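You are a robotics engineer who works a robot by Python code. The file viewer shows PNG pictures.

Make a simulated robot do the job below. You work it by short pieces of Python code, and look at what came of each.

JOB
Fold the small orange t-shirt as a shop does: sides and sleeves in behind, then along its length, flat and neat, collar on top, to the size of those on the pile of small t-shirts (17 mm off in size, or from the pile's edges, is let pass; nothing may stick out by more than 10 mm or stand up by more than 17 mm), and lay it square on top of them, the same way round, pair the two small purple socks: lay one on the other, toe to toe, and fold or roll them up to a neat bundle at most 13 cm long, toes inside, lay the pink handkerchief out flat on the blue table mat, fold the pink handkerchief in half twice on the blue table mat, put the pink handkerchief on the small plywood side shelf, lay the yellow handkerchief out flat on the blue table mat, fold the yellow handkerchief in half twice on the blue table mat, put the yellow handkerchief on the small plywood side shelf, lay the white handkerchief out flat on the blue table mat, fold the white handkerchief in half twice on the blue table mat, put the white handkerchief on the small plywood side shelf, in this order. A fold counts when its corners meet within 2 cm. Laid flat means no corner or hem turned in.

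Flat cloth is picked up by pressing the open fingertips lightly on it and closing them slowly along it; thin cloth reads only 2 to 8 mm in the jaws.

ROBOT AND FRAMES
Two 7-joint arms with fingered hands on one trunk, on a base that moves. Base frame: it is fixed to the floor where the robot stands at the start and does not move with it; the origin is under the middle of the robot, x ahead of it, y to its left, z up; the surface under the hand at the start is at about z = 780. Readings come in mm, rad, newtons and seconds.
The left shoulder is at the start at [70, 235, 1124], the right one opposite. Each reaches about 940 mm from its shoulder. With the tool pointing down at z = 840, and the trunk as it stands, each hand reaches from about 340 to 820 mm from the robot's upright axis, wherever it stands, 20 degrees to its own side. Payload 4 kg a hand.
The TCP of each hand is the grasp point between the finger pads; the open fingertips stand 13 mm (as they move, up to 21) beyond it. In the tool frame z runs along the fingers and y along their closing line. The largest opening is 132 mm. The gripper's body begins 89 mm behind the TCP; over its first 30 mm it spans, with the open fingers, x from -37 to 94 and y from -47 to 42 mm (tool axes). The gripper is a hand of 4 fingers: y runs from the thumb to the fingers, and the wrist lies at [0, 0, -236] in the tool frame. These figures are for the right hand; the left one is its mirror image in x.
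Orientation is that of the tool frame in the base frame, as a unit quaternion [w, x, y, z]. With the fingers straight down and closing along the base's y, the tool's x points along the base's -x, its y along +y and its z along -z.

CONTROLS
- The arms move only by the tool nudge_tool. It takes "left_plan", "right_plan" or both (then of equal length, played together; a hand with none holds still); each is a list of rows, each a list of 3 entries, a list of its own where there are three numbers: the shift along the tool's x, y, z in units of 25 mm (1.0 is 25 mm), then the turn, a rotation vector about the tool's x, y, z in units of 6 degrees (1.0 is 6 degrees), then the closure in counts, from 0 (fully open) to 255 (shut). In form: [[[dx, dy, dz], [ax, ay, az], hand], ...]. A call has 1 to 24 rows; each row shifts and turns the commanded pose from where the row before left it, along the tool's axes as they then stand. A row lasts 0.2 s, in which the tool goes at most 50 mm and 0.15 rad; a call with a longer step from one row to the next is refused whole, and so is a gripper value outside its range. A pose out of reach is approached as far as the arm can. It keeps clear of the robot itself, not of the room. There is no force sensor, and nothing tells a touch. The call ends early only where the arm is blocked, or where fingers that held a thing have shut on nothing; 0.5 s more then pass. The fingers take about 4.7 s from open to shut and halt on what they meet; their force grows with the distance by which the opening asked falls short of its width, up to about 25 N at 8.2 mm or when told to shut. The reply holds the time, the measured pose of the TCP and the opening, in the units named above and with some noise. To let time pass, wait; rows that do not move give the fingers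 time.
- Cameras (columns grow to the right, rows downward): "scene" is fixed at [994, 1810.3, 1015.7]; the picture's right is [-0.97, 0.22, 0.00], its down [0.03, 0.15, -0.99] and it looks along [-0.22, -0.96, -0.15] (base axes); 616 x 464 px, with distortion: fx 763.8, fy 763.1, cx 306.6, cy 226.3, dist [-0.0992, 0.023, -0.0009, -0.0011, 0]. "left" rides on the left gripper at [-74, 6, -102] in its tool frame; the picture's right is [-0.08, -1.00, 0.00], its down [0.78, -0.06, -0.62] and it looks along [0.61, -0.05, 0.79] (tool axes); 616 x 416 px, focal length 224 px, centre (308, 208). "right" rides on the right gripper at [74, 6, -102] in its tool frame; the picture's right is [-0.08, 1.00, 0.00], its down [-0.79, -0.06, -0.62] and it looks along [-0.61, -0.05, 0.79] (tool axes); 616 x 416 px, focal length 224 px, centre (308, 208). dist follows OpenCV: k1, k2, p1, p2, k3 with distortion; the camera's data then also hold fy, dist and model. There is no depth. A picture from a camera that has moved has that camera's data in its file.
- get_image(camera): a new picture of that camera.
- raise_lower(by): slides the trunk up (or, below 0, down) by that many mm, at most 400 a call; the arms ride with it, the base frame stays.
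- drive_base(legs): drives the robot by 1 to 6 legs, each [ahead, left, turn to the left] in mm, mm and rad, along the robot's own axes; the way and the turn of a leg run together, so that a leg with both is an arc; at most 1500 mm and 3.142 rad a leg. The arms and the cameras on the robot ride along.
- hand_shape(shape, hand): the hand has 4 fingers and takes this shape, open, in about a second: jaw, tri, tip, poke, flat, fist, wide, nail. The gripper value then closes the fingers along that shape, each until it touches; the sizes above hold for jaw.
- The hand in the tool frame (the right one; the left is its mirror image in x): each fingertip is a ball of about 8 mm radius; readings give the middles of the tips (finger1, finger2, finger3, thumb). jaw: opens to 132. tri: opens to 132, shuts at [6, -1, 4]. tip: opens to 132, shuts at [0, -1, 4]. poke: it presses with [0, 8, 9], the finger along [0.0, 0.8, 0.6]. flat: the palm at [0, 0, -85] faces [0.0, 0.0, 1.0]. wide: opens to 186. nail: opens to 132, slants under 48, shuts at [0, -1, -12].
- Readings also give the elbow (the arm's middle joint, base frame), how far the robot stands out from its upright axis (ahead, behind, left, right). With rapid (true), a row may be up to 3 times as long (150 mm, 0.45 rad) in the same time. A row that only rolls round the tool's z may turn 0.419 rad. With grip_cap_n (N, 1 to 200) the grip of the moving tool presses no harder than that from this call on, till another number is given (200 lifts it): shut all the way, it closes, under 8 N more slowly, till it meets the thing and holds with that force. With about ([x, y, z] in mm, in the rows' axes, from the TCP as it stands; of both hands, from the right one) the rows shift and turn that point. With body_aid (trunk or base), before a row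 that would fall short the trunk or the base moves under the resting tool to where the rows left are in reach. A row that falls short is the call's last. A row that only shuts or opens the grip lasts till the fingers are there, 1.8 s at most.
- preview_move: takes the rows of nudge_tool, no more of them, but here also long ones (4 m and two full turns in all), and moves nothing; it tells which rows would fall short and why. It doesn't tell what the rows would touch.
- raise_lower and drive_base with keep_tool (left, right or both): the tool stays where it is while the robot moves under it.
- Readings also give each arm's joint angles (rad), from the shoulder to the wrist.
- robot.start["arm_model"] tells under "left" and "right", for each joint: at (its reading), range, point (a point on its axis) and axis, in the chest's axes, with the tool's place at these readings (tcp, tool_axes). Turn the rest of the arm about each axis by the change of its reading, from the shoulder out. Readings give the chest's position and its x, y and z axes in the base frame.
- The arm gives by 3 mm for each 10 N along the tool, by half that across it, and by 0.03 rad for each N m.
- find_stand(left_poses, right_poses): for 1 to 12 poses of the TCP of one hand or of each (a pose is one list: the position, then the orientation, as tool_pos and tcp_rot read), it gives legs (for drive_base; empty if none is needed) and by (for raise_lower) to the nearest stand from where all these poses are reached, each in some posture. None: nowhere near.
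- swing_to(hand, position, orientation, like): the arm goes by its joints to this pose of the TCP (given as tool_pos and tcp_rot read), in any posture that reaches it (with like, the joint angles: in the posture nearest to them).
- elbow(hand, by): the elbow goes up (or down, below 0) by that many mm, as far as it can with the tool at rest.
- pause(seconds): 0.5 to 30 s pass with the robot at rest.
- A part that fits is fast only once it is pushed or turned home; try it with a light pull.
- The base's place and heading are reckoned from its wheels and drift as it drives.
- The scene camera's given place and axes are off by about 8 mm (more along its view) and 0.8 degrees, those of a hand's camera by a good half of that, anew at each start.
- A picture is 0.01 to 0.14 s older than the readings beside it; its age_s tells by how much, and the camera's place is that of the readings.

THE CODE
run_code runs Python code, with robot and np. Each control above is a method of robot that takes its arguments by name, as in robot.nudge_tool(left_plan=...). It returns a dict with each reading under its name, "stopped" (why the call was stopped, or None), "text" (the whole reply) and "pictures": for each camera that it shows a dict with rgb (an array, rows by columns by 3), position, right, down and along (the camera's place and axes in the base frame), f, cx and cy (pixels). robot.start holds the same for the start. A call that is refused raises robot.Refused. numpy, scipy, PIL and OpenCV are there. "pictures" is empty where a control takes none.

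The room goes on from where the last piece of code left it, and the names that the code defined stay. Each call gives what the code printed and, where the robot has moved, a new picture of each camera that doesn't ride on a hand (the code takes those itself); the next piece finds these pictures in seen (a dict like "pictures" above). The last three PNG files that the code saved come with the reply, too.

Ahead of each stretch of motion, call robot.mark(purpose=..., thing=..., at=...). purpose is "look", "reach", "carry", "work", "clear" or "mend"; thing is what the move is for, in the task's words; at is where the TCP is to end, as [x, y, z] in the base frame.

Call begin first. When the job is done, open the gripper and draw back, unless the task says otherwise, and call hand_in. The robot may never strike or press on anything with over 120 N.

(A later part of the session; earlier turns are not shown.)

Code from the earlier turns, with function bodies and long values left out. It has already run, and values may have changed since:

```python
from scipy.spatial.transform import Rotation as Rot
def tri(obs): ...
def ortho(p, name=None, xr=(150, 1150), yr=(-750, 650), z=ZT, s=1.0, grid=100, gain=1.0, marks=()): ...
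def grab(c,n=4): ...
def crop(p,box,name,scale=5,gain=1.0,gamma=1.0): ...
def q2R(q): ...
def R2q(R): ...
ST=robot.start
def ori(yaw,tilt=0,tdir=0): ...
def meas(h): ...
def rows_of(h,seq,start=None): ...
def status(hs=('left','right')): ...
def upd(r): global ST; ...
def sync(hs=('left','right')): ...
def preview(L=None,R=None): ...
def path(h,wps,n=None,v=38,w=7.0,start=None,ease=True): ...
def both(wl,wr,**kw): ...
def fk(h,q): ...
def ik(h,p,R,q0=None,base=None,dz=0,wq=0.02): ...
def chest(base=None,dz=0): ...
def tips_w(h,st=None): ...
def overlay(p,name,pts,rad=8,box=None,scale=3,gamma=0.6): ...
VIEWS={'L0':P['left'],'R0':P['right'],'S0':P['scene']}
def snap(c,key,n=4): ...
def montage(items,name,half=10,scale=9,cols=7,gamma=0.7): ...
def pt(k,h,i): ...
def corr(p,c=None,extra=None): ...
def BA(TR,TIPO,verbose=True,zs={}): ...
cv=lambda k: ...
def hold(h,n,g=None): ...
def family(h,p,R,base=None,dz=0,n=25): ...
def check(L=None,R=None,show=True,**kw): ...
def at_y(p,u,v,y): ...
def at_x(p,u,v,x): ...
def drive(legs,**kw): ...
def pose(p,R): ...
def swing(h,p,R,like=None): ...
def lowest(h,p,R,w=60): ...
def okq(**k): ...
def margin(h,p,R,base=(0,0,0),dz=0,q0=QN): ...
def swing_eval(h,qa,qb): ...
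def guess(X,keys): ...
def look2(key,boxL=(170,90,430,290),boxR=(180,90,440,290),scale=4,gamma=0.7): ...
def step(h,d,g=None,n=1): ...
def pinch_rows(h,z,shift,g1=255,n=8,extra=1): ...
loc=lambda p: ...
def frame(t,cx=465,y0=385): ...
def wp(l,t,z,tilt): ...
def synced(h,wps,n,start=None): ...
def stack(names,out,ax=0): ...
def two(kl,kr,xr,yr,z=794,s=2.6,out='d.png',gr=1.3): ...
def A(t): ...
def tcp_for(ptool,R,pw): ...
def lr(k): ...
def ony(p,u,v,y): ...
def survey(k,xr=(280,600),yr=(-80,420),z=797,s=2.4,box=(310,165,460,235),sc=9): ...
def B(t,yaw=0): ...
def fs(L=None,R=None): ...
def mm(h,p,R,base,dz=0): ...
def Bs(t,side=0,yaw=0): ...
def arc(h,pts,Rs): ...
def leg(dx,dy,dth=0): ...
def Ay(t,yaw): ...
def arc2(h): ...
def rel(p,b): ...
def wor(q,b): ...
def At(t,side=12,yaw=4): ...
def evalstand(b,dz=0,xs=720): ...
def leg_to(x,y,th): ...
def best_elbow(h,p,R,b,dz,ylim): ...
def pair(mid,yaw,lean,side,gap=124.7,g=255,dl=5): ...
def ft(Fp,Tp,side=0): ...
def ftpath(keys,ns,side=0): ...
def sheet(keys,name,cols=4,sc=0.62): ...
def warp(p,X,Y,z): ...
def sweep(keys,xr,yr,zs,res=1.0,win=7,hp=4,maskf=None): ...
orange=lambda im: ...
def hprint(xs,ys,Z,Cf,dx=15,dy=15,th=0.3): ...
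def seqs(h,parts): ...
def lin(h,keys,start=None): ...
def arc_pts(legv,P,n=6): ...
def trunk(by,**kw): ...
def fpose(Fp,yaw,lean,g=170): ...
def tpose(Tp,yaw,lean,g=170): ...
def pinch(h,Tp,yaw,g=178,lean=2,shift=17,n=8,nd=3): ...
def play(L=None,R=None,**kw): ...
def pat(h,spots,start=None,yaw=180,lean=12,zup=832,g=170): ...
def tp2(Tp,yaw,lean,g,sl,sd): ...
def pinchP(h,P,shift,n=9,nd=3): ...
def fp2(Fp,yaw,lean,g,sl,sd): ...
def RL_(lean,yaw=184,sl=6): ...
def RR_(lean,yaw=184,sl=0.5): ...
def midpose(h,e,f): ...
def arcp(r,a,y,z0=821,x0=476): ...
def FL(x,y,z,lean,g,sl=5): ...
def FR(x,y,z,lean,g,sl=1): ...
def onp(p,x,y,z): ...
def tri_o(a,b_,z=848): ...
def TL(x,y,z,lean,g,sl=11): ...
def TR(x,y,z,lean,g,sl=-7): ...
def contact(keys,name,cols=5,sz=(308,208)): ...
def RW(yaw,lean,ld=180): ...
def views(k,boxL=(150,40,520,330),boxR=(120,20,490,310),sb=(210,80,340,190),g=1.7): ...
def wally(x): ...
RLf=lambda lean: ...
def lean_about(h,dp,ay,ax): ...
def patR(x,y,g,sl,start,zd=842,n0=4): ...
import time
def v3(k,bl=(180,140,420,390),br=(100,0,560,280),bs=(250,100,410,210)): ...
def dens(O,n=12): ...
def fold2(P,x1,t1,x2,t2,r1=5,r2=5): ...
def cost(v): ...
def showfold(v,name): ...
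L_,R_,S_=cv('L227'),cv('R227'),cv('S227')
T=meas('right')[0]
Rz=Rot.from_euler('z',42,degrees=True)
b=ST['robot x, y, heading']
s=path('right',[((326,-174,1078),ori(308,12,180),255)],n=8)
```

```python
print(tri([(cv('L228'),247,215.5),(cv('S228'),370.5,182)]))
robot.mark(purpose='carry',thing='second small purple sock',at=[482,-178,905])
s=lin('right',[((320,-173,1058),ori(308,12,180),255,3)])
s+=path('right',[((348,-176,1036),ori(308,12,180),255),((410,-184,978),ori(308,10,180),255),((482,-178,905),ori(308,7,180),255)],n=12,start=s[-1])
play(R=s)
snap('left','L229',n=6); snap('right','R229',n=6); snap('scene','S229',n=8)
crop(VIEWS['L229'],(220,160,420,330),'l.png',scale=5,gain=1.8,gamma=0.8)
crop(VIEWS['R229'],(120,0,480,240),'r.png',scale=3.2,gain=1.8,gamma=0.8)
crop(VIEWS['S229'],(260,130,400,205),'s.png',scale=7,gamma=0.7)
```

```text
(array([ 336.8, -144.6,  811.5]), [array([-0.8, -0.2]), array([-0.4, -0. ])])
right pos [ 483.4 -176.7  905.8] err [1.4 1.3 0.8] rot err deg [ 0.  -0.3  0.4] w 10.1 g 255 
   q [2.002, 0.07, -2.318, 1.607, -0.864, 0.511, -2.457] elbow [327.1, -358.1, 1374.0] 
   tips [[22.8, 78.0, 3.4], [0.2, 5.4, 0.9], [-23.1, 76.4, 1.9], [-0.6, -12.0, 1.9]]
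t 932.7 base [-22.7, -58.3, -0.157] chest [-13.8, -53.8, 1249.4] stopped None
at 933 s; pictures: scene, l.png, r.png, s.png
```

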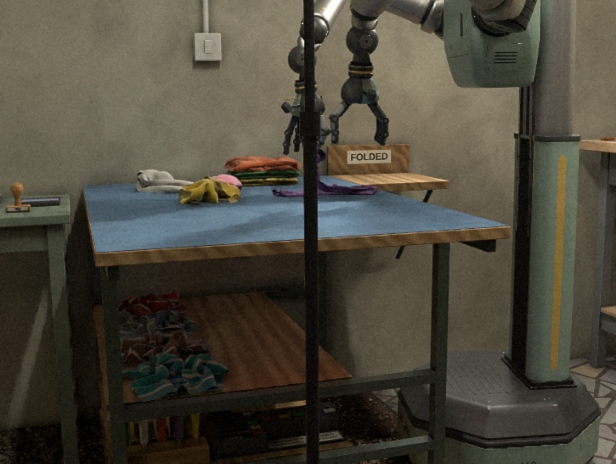

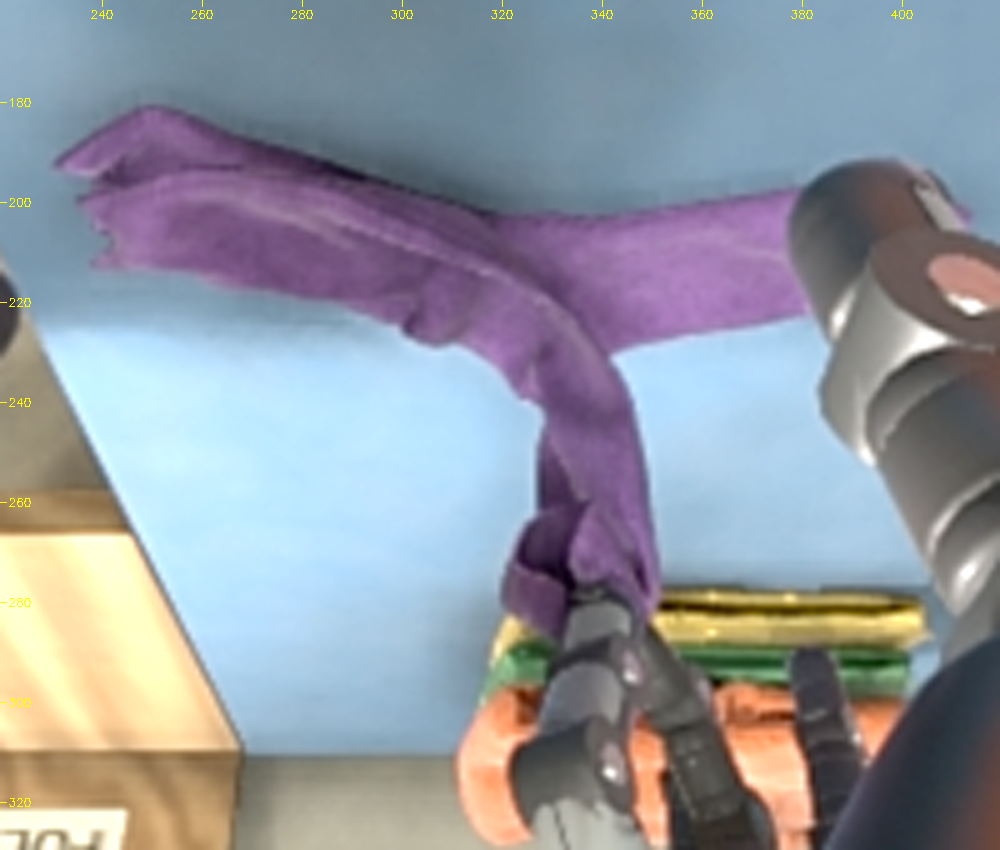

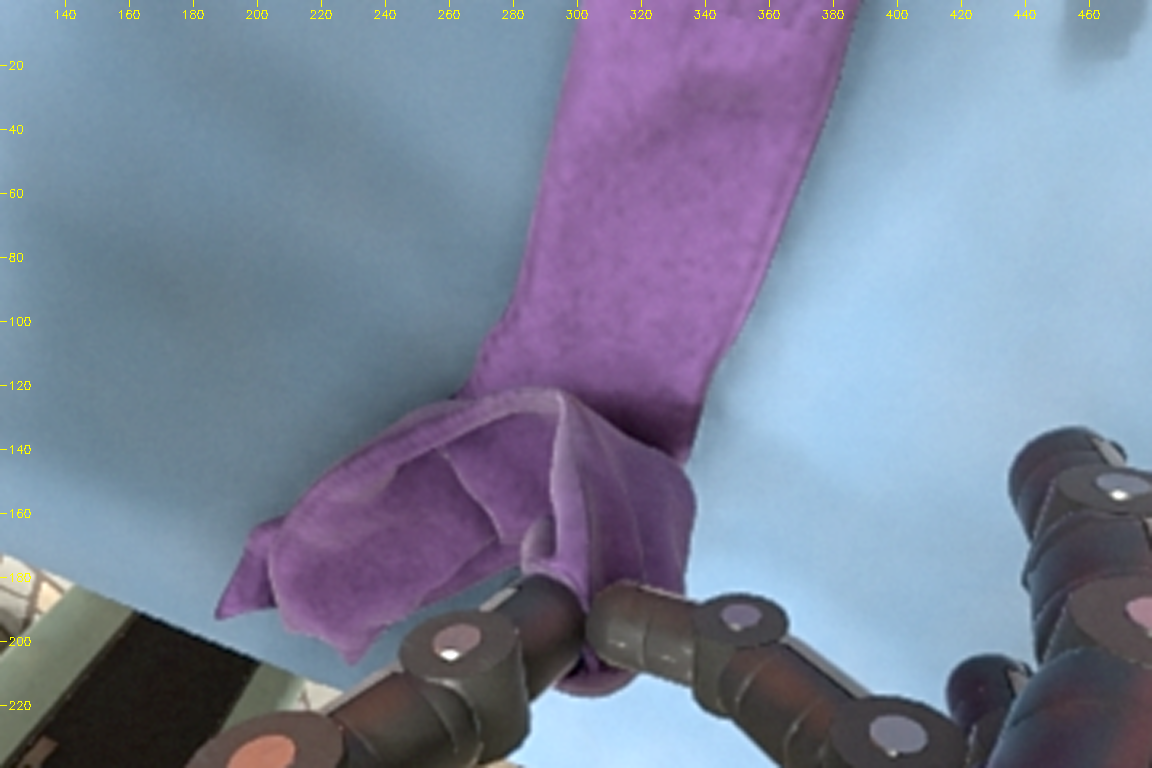

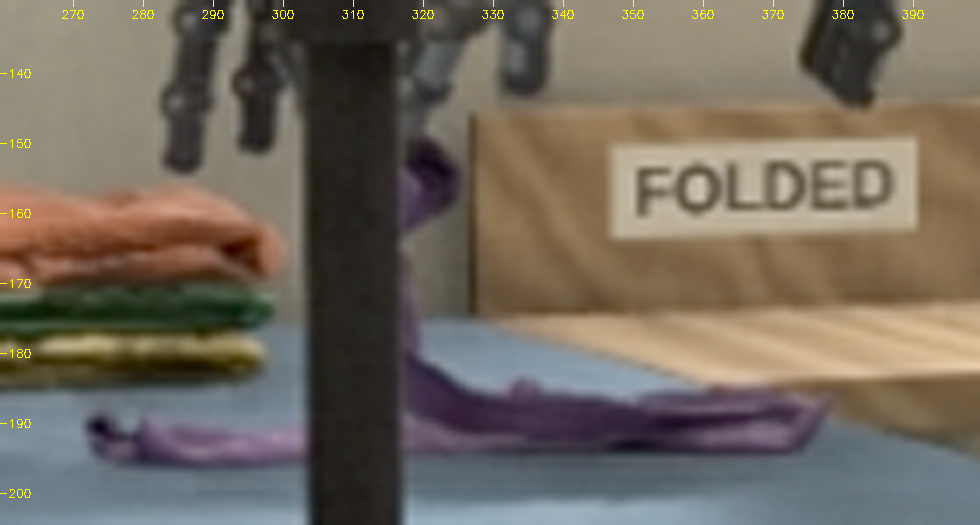

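```python
robot.mark(purpose='carry',thing='second small purple sock',at=[574,-147,812])
play(R=path('right',[((535,-162,858),ori(306,6,200),255),((574,-147,815),ori(304,5,290),255)],n=7))
snap('left','L230',n=8); snap('right','R230',n=8); snap('scene','S230',n=8)
ortho(cv('L230'),'a.png',z=795,xr=(290,640),yr=(-260,-60),s=3.5,grid=20,gain=1.7)
crop(VIEWS['R230'],(100,60,460,300),'r.png',scale=3.2,gain=1.8,gamma=0.8)
crop(VIEWS['S230'],(250,150,390,205),'s.png',scale=8,gamma=0.7)
```

```text
right pos [ 576.  -145.2  816.7] err [2.  1.8 1.7] rot err deg [ 0.2 -0.4  0.2] w 9.8 g 255 
   q [1.689, -0.145, -2.297, 1.1, -0.984, 0.353, -2.58] elbow [353.9, -287.1, 1265.9] 
   tips [[22.8, 78.0, 3.4], [0.2, 5.4, 0.9], [-23.1, 76.4, 1.9], [-0.6, -12.0, 1.9]]
t 934.6 base [-22.7, -58.3, -0.157] chest [-13.5, -53.2, 1248.4] stopped None
at 935 s; pictures: scene, a.png, r.png, s.png
```

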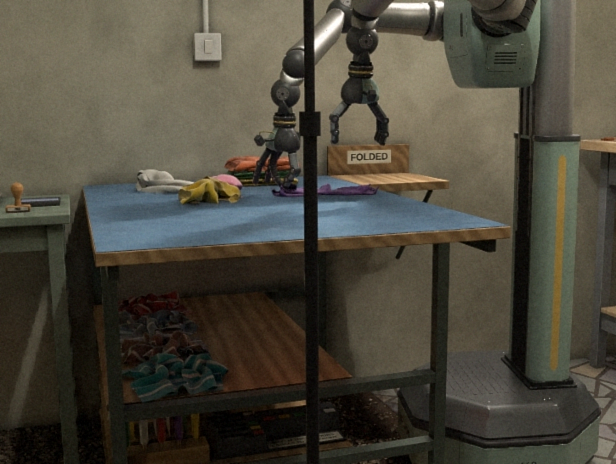

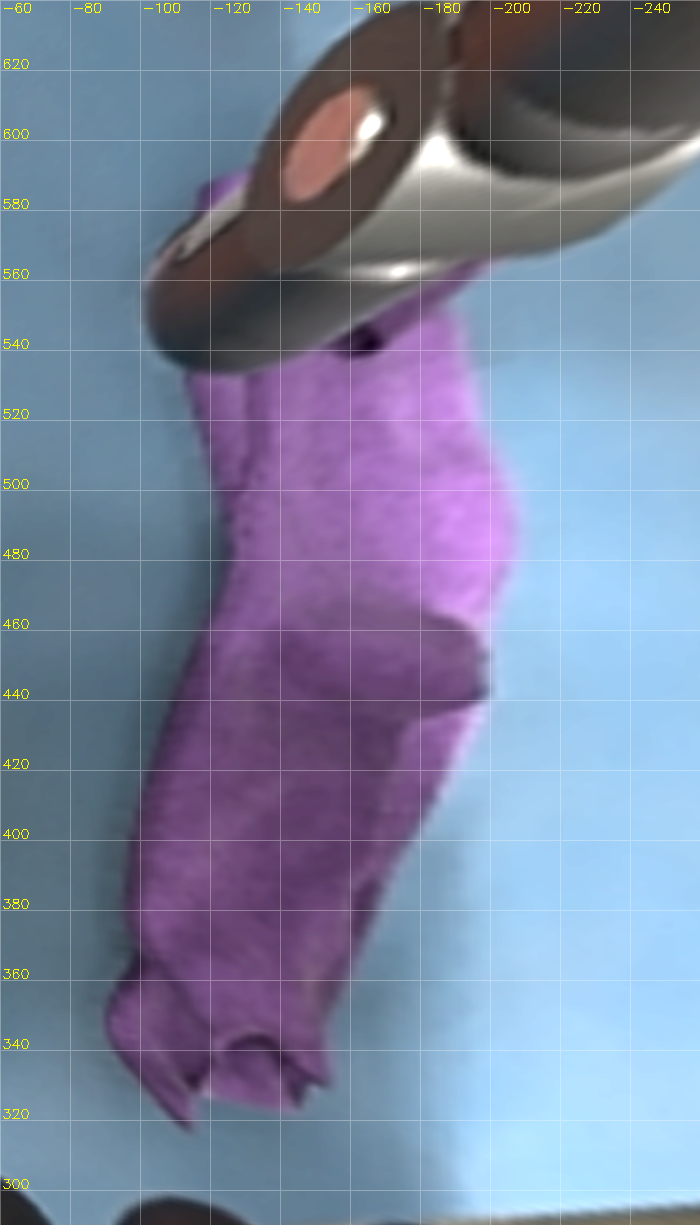

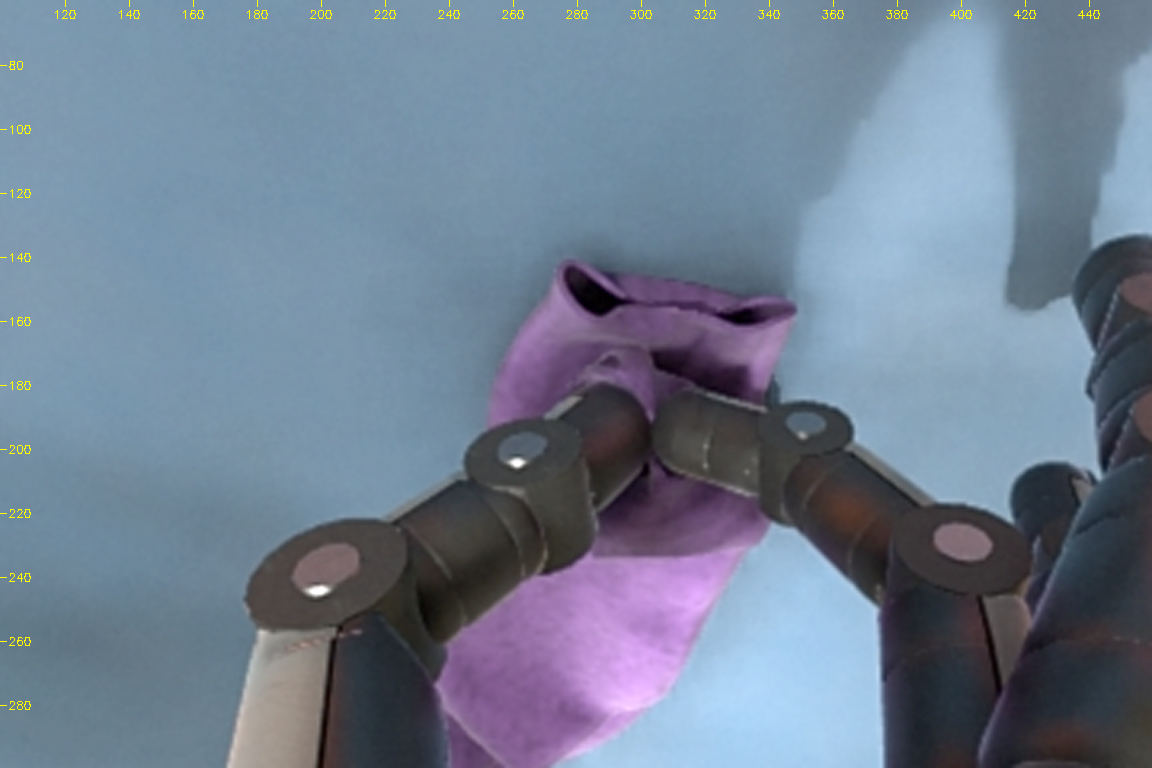

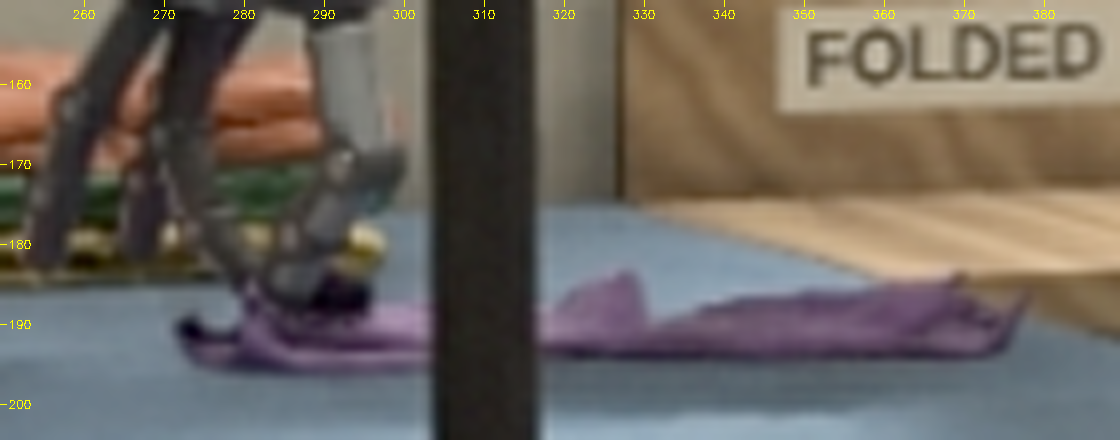

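```python
robot.mark(purpose='clear',thing='cuff of the second small purple sock',at=[590,-370,980])
P=np.array([576,-147,808.]); R0=ori(304,5,290)
r=lin('right',[(P,R0,255,1),(P+[0,0,1],R0,205,5),(P+[0,-4,45],R0,185,3)])
play(R=r,quiet=True)
robot.mark(purpose='reach',thing='toes of the two small purple socks',at=[335,-125,825])
r=path('right',[((590,-250,930),ori(255),150),((590,-370,980),ori(200),120)],n=15)
P0=fpose((304,-117,818),165,7,165)
l=path('left',[((370,-60,900),ori(170,6,300),130),(P0[0]+[0,0,12],P0[1],165),P0],n=10)
play(L=l,R=r)
snap('left','L231',n=8); snap('right','R231',n=8); snap('scene','S231',n=8)
t=tips_w('left')
ortho(cv('L231'),'a.png',z=797,xr=(280,460),yr=(-220,-40),s=5,grid=20,gain=1.6,marks=[x[:2] for x in t])
ortho(cv('R231'),'b.png',z=795,xr=(290,640),yr=(-260,-60),s=3.5,grid=20,gain=1.7)
crop(VIEWS['S231'],(250,150,400,205),'s.png',scale=8,gamma=0.7)
```

```text
left pos [ 334.  -124.   826.3] err [ 0.3  1.  -0.5] rot err deg [ 0.1 -0.2 -0.1] w 46.5 g 165 
   q [1.691, 0.03, -2.065, 2.07, -1.129, -0.243, 0.316] elbow [422.2, 88.0, 1274.1] 
   tips [[-22.6, 29.7, 4.6], [0.2, 31.1, 4.4], [23.1, 30.6, 3.9], [-0.2, -33.1, 4.2]]
right pos [ 591.4 -368.8  981.9] err [1.4 1.2 1.9] rot err deg [ 0.1 -0.5  0.5] w 70.3 g 120 
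   q [1.906, 0.382, -2.094, 1.192, -1.3, 0.426, -1.3] elbow [304.1, -458.1, 1342.0] 
   tips [[23.1, 96.6, -8.4], [-0.6, 42.8, 6.4], [-23.8, 101.9, -11.9], [-0.2, -43.8, 4.2]]
t 942.2 base [-22.7, -58.3, -0.157] chest [-14.0, -55.6, 1248.8] stopped None
at 942 s; pictures: scene, a.png, b.png, s.png
```

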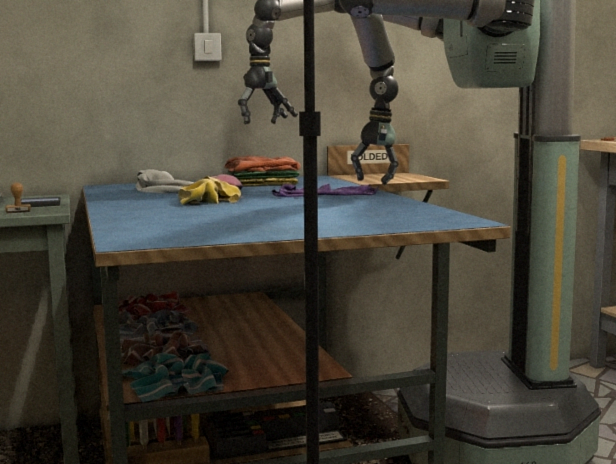

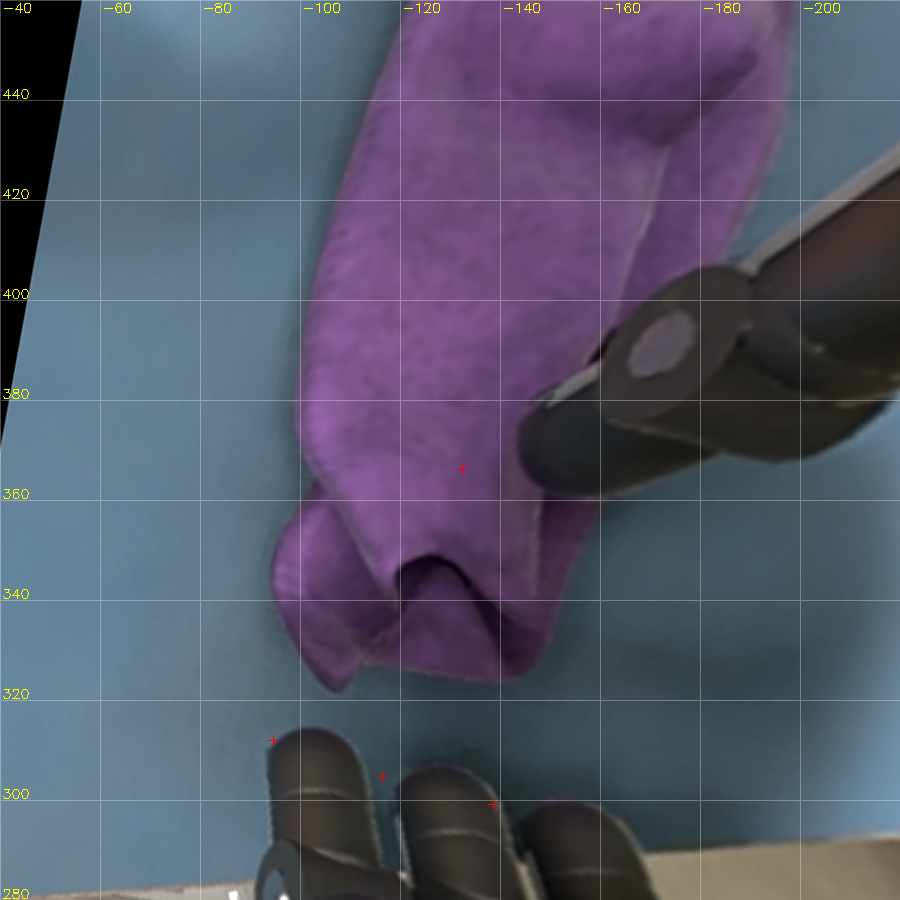

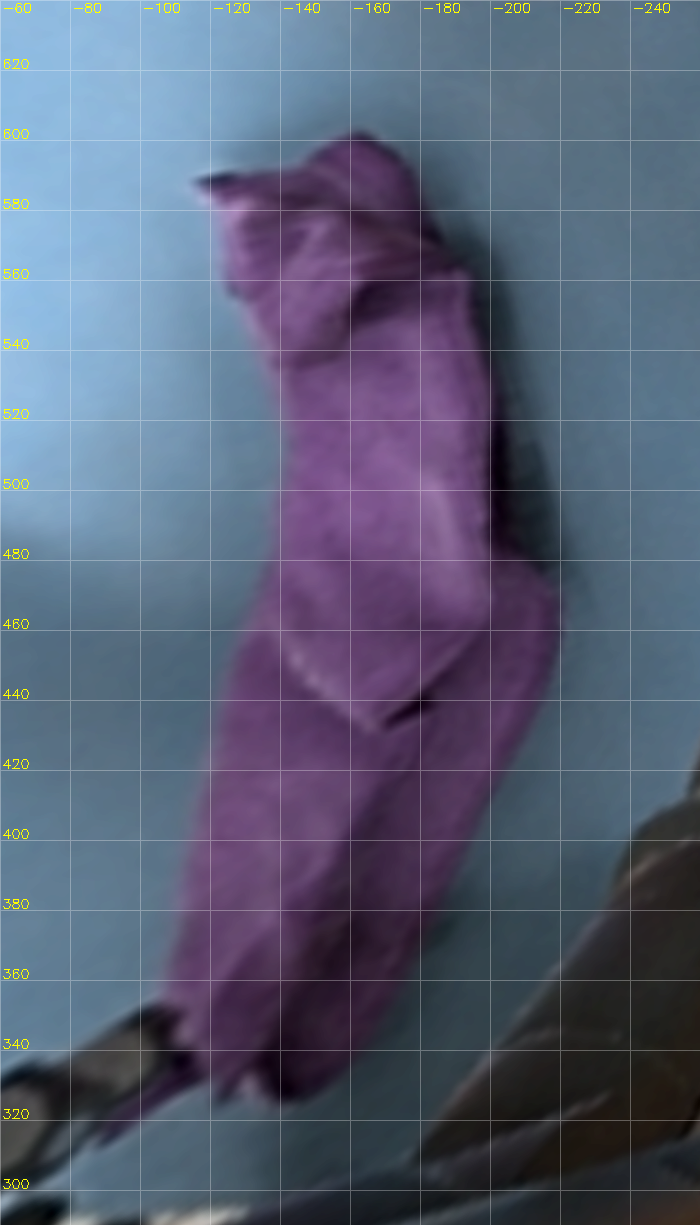

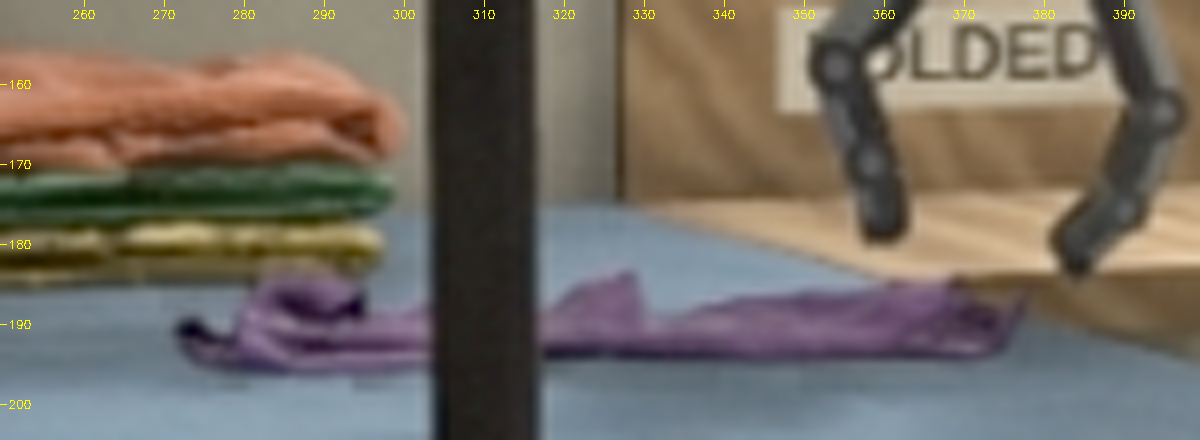

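```python
robot.mark(purpose='reach',thing='toes of the two small purple socks',at=[362,-131,797])
Pa=fpose((306,-116,790.5),165,5,157); Pb=fpose((355,-129,790.5),165,12,255)
s=path('left',[Pa],n=4); s+=lin('left',[Pb+(11,),Pb+(2,)],start=s[-1])
play(L=s,grip_cap_n=10)
robot.mark(purpose='work',thing='fold the two small purple socks',at=[375,-134,838])
play(L=lin('left',[((375,-134,838),ori(166,2,345),255,3)]))
snap('left','L232',n=8); snap('right','R232',n=8); snap('scene','S232',n=10)
crop(VIEWS['L232'],(180,20,540,300),'l.png',scale=3.2,gain=1.8,gamma=0.8)
crop(VIEWS['R232'],(240,180,480,320),'r.png',scale=5,gain=2.0,gamma=0.8)
crop(VIEWS['S232'],(270,140,400,205),'s.png',scale=9,gamma=0.7)
```

```text
left pos [ 361.4 -129.8  796.8] err [-0.4  1.  -0.3] rot err deg [ 0.3 -0.2 -0. ] w 9.4 g 255.0 
   q [1.635, 0.012, -2.126, 1.99, -1.098, -0.365, 0.262] elbow [422.2, 82.1, 1253.1] 
   tips [[-23.4, 11.1, 4.2], [0.1, 12.3, 3.9], [22.6, 11.0, 4.3], [0.0, -9.1, 1.9]]
t 946.0 base [-22.6, -58.3, -0.157] chest [-14.0, -55.5, 1248.8] stopped None
left pos [ 374.8 -134.1  838.2] err [-0.2 -0.1  0.2] rot err deg [-0.2 -0.1  0. ] w 0.0 g 255.0 
   q [1.702, 0.08, -2.04, 1.909, -1.105, -0.066, 0.14] elbow [425.2, 105.0, 1282.9] 
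   tips [[-23.8, -2.0, 3.8], [0.6, 12.9, 6.5], [22.9, -3.6, 3.2], [-0.4, -5.6, 4.4]]
t 947.7 base [-22.7, -58.3, -0.157] chest [-13.6, -55.5, 1253.3] stopped None
at 948 s; pictures: scene, l.png, r.png, s.png
```

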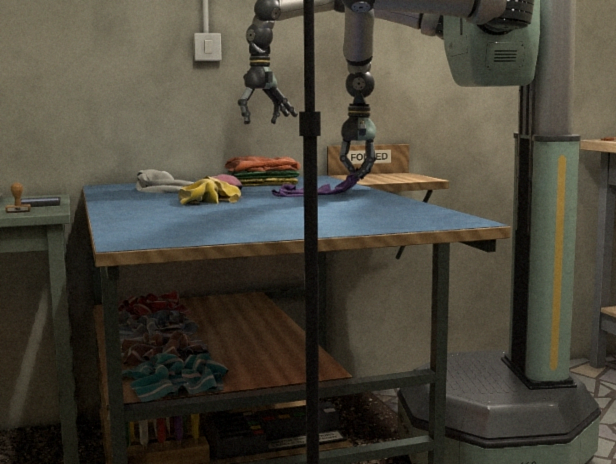

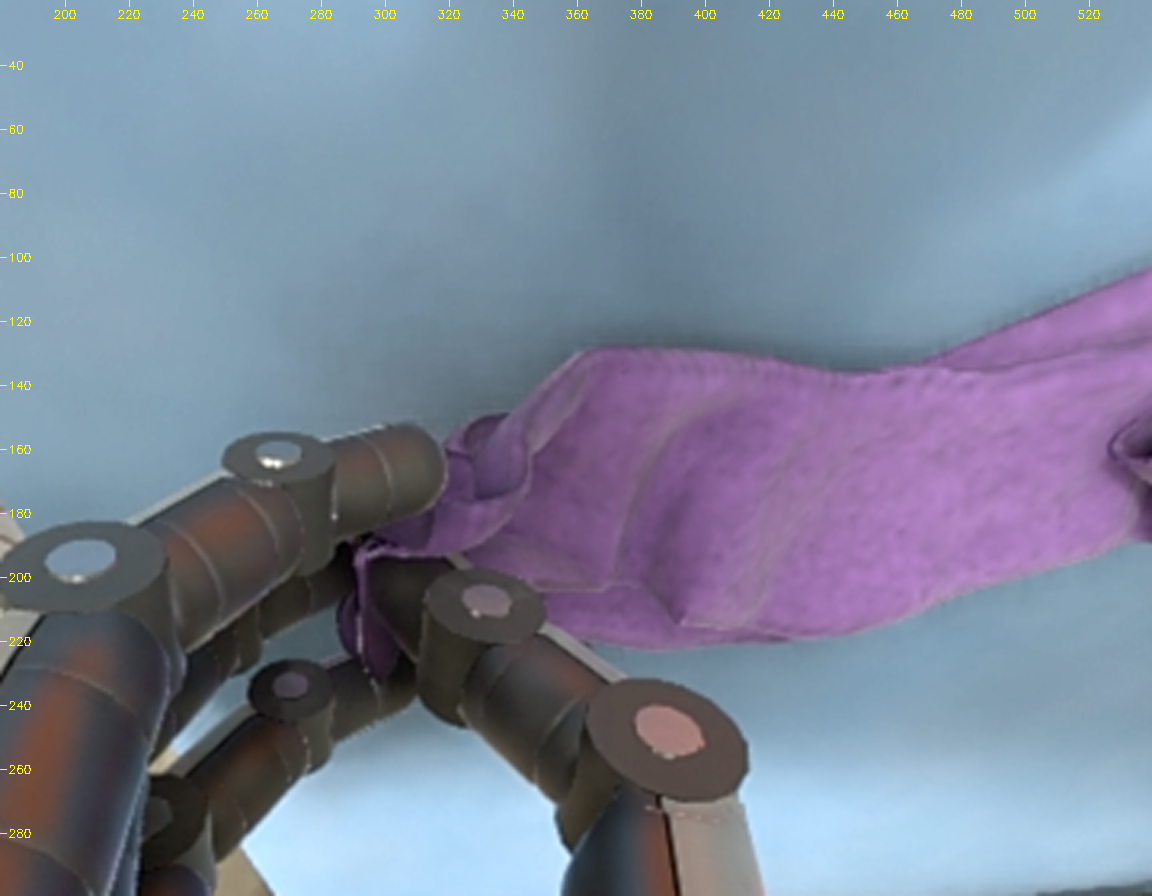

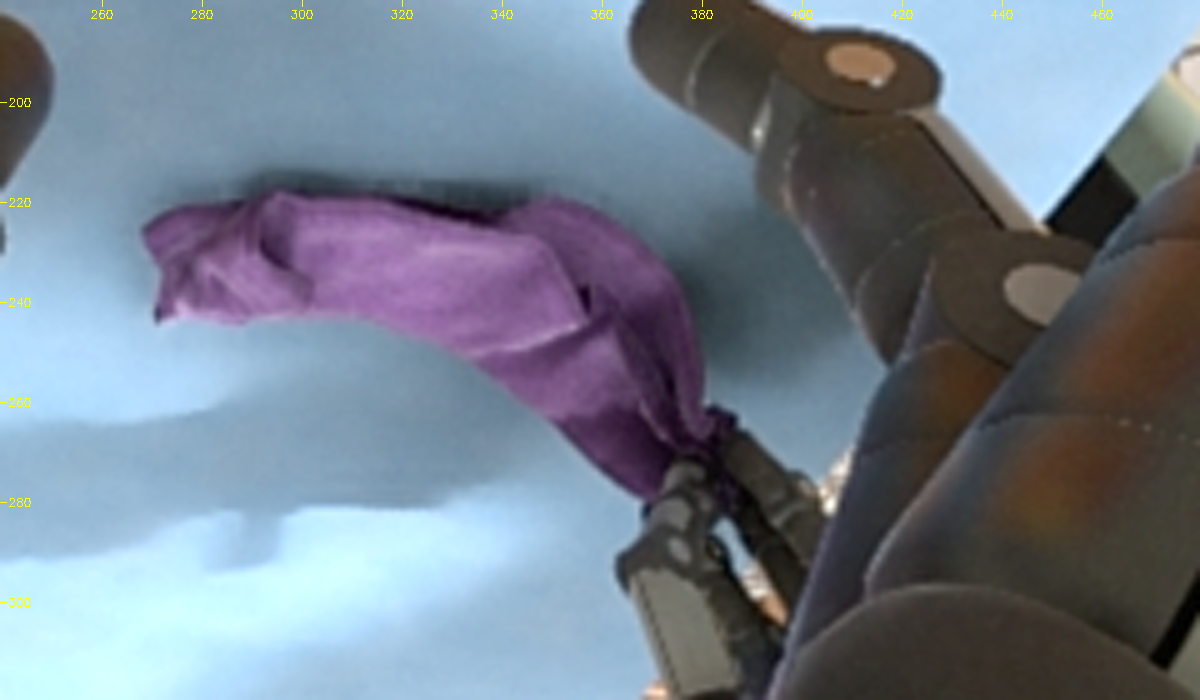

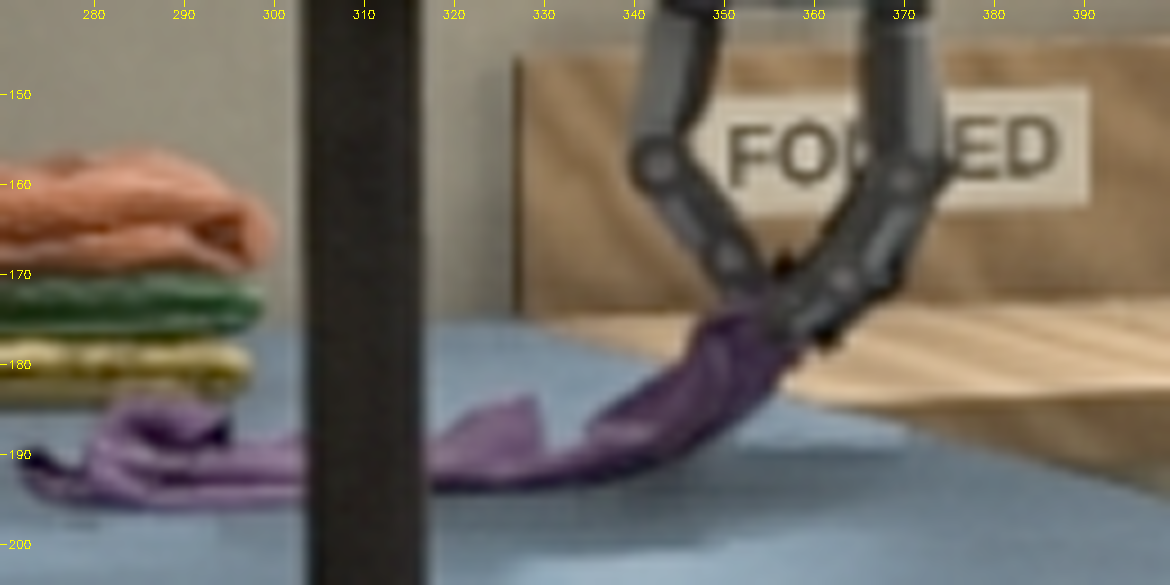

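```python
robot.mark(purpose='work',thing='fold the two small purple socks',at=[462,-157,822])
W=[((398,-140,864),ori(168,8,168),255),((435,-150,860),ori(171,18,171),255),((458,-156,836),ori(173,18,173),255),((463,-157,822),ori(174,12,174),255)]
play(L=path('left',W,n=12))
snap('left','L233',n=8); snap('right','R233',n=8); snap('scene','S233',n=10)
crop(VIEWS['L233'],(150,20,540,300),'l.png',scale=3.0,gain=1.8,gamma=0.8)
crop(VIEWS['R233'],(240,180,440,300),'r.png',scale=6,gain=2.0,gamma=0.8)
crop(VIEWS['S233'],(260,140,380,205),'s.png',scale=9,gamma=0.7)
```

```text
left pos [ 463.4 -156.9  821.5] err [ 0.4  0.1 -0.5] rot err deg [ 0.  -0.1 -0. ] w 0.0 g 255 
   q [1.627, -0.007, -2.079, 1.314, -1.126, 0.372, -0.171] elbow [420.0, 75.0, 1255.0] 
   tips [[-23.8, -2.0, 3.8], [0.6, 12.9, 6.5], [22.9, -3.6, 3.2], [-0.4, -5.6, 4.4]]
t 950.5 base [-22.7, -58.3, -0.157] chest [-13.4, -55.6, 1253.3] stopped None
at 950 s; pictures: scene, l.png, r.png, s.png
```

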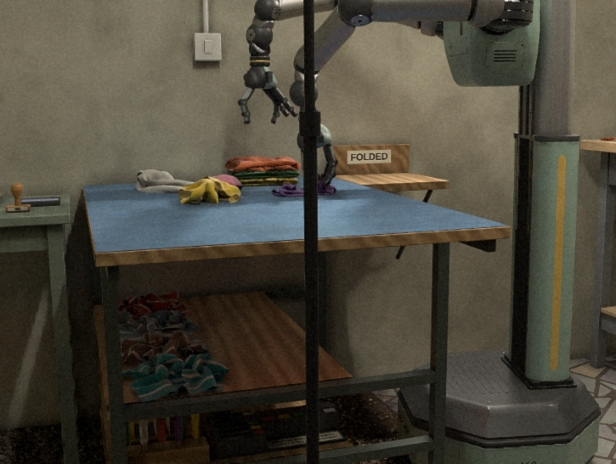

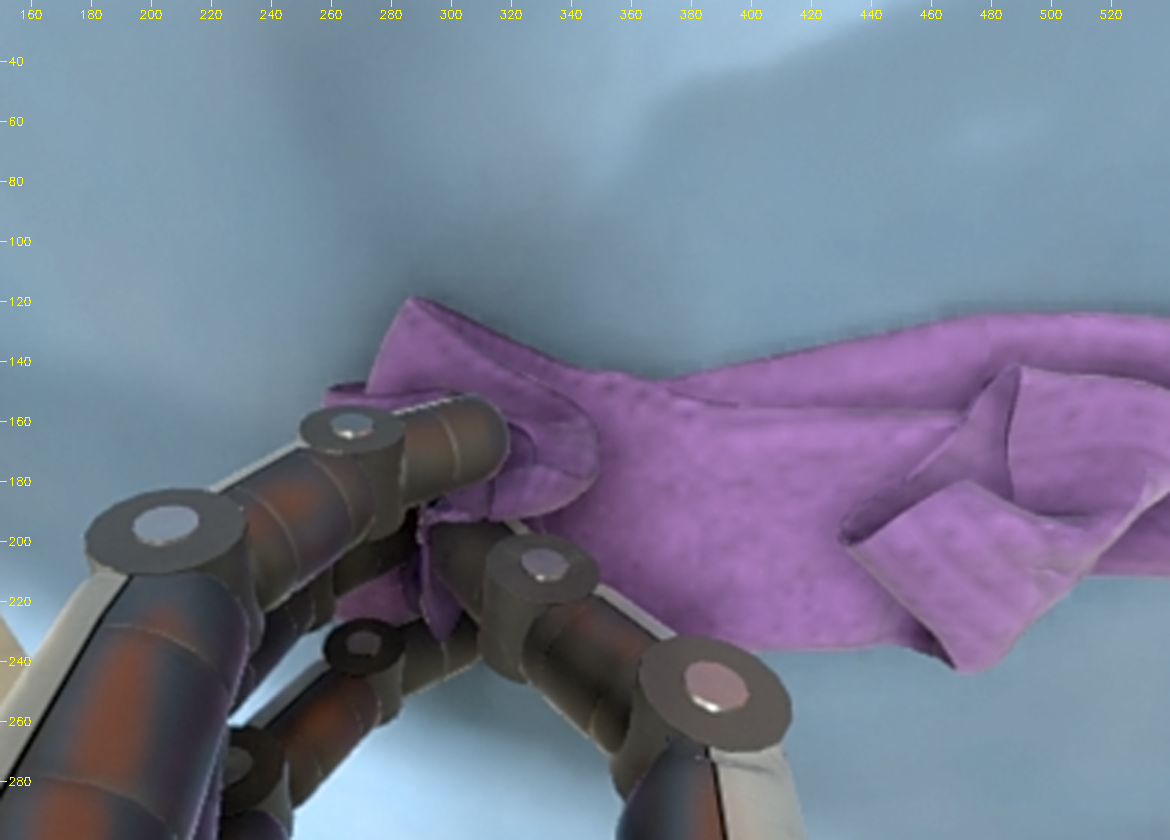

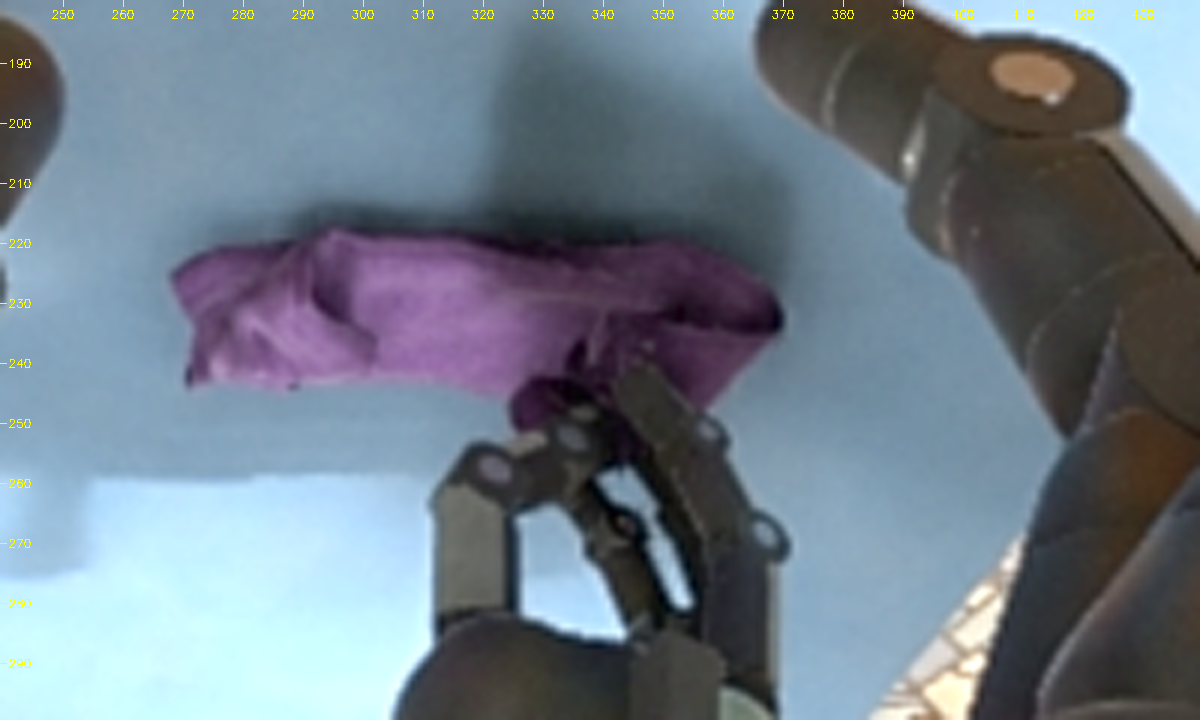

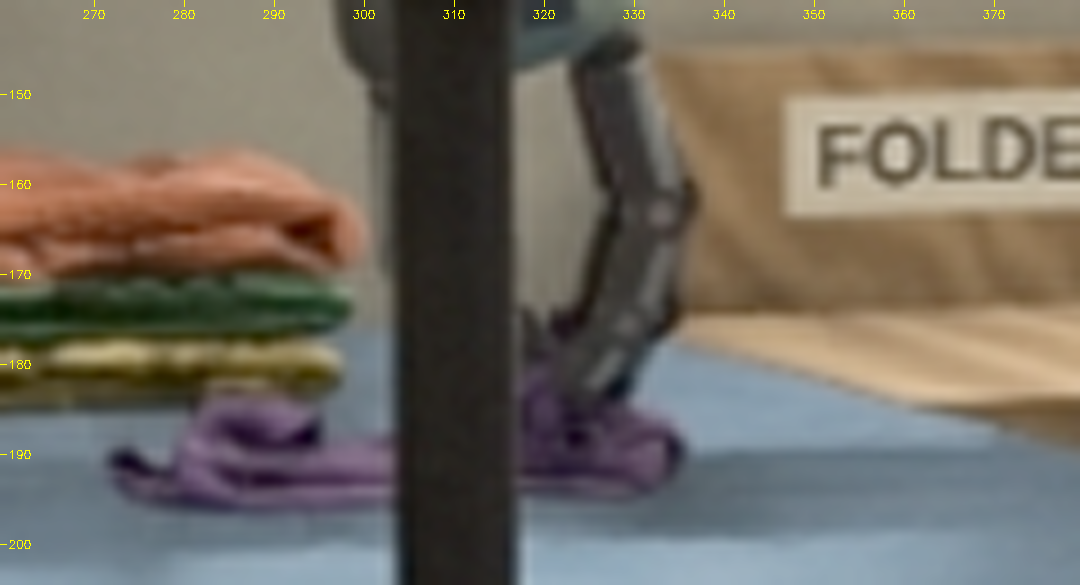

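```python
robot.mark(purpose='work',thing='fold the two small purple socks',at=[468,-160,808])
P=np.array([468,-160,808.]); u=-np.array([np.cos(np.radians(174)),np.sin(np.radians(174)),0])
s=lin('left',[(P,ori(174,4,174),255,3),(P+u*7+[0,0,0],ori(174,3,354),220,4),(P+u*17+[0,0,2],ori(174,8,354),185,4)])
play(L=s,quiet=True)
robot.mark(purpose='clear',thing='toes of the two small purple socks',at=[490,-110,925])
play(L=path('left',[(P+u*17+[0,0,40],ori(175,3,354),185),((490,-115,925),ori(184),120)],n=7))
snap('left','L234',n=8); snap('right','R234',n=8); snap('scene','S234',n=10)
ortho(cv('L234'),'a.png',z=800,xr=(390,630),yr=(-250,-80),s=5,grid=20,gain=1.6)
crop(VIEWS['R234'],(240,180,440,300),'r.png',scale=6,gain=2.0,gamma=0.8)
crop(VIEWS['S234'],(260,160,360,205),'s.png',scale=11,gamma=0.7)
```

```text
left pos [ 489.2 -114.2  925.1] err [-0.8  0.8  0.1] rot err deg [-0.2 -0.3 -0.2] w 69.3 g 120 
   q [1.855, 0.197, -1.979, 1.679, -1.194, 0.227, 0.127] elbow [420.0, 145.9, 1333.1] 
   tips [[-22.6, 43.7, 6.2], [0.4, 42.9, 4.5], [22.8, 42.6, 5.3], [0.3, -44.2, 3.5]]
t 955.5 base [-22.7, -58.3, -0.157] chest [-13.8, -55.3, 1249.7] stopped None
at 956 s; pictures: scene, a.png, r.png, s.png
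```

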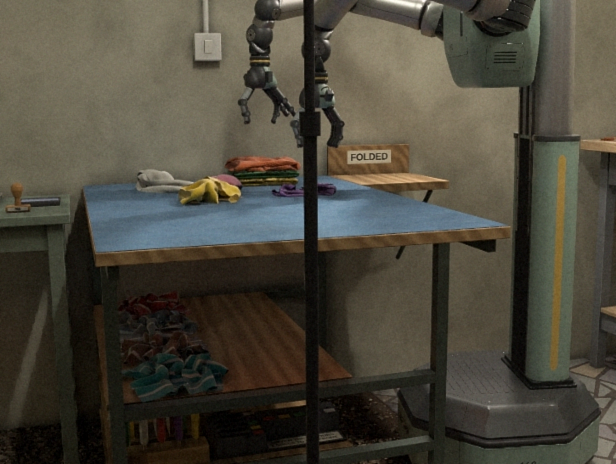

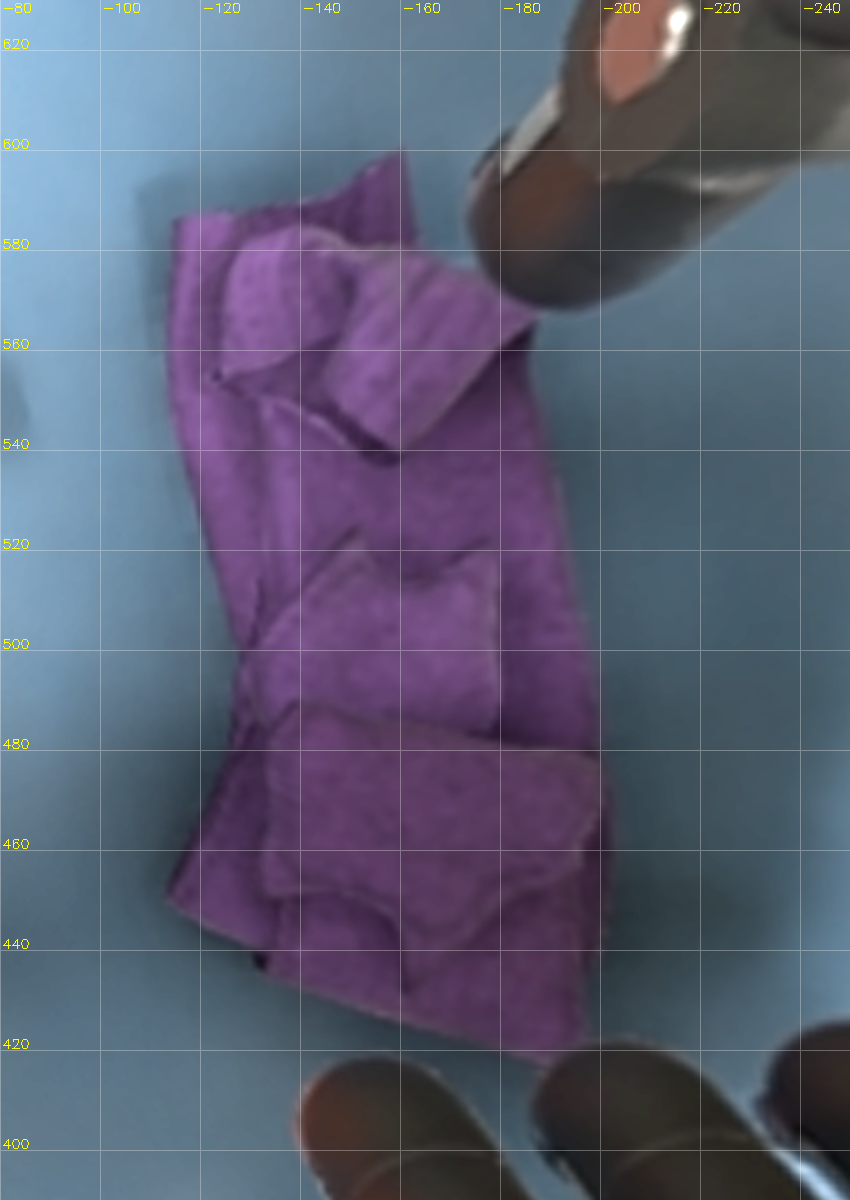

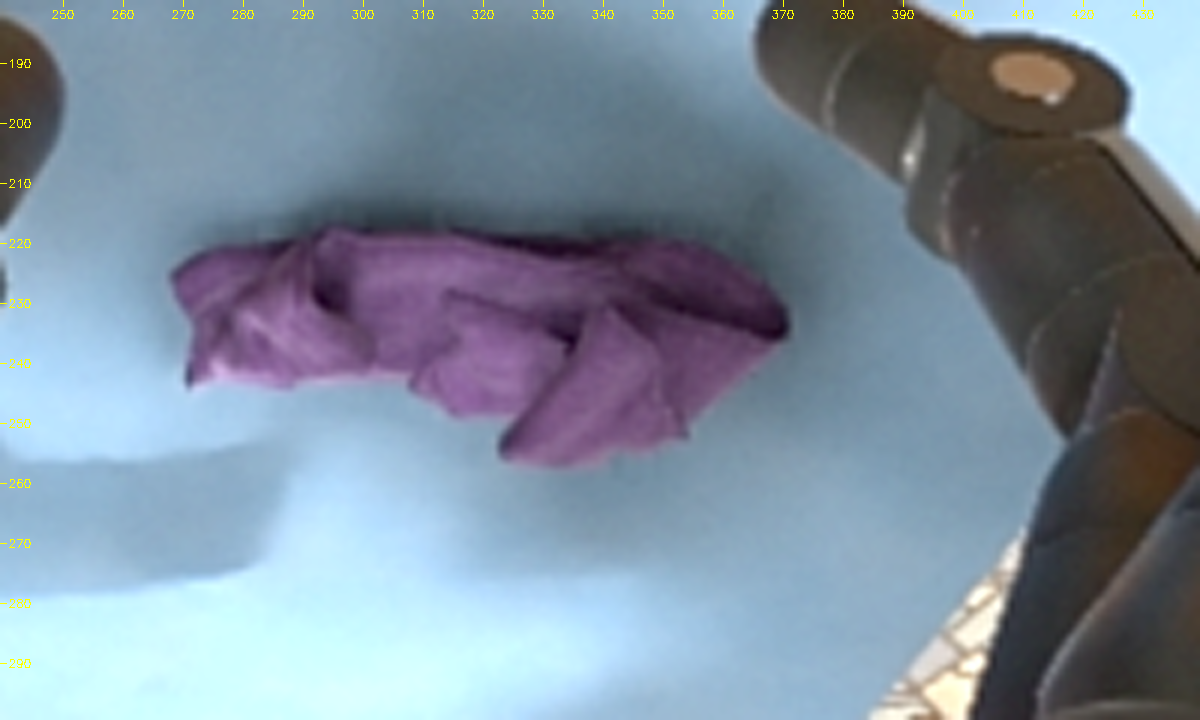

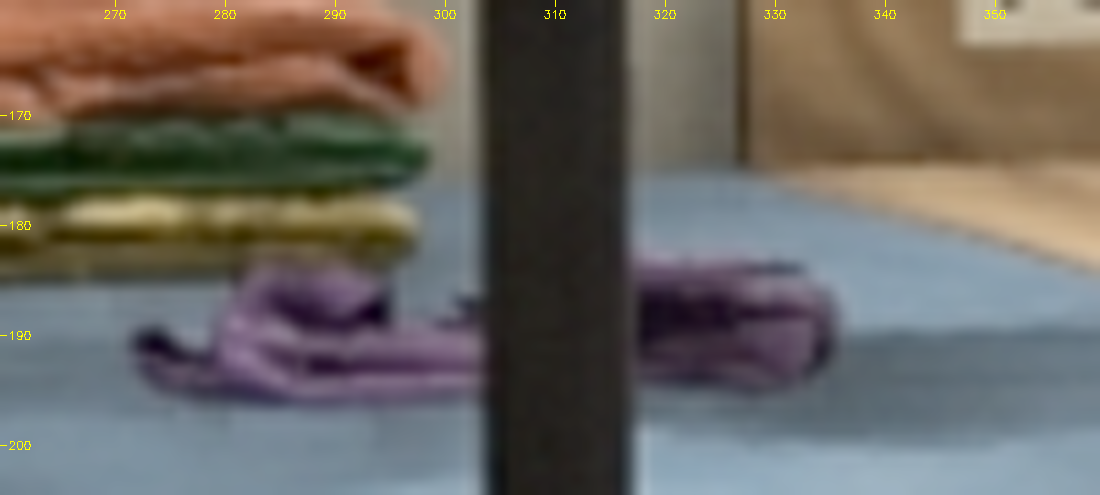

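```python
robot.mark(purpose='mend',thing='toe tip of the first small purple sock',at=[448,-153,820])
Pa=fpose((421,-147,814),168,2,185)
play(L=path('left',[(Pa[0]+[0,0,25],Pa[1],185),Pa],n=7))
print(tips_w('left'))
snap('left','L235',n=8); snap('right','R235',n=8); snap('scene','S235',n=10)
crop(VIEWS['L235'],(180,80,460,280),'l.png',scale=4,gain=1.8,gamma=0.8)
crop(VIEWS['R235'],(280,200,400,290),'r.png',scale=9,gain=2.0,gamma=0.8)
crop(VIEWS['S235'],(290,160,360,205),'s.png',scale=14,gamma=0.7)
```

```text
left pos [ 447.  -151.5  820. ] err [0.3 1.  0.1] rot err deg [ 0.1  0.  -0. ] w 35.3 g 185 
   q [1.677, 0.051, -2.079, 1.637, -1.066, 0.031, -0.04] elbow [424.1, 95.1, 1270.0] 
   tips [[-22.8, 26.0, 4.8], [-0.1, 26.5, 4.9], [23.4, 25.8, 4.7], [0.0, -26.5, 4.0]]
t 957.4 base [-22.7, -58.3, -0.157] chest [-13.7, -55.5, 1249.8] stopped None
[[ 426.5 -123.8  814.3]
 [ 421.3 -145.9  814.2]
 [ 417.1 -169.   814.4]
 [ 473.  -157.   816.9]]
at 957 s; pictures: scene, l.png, r.png, s.png
```

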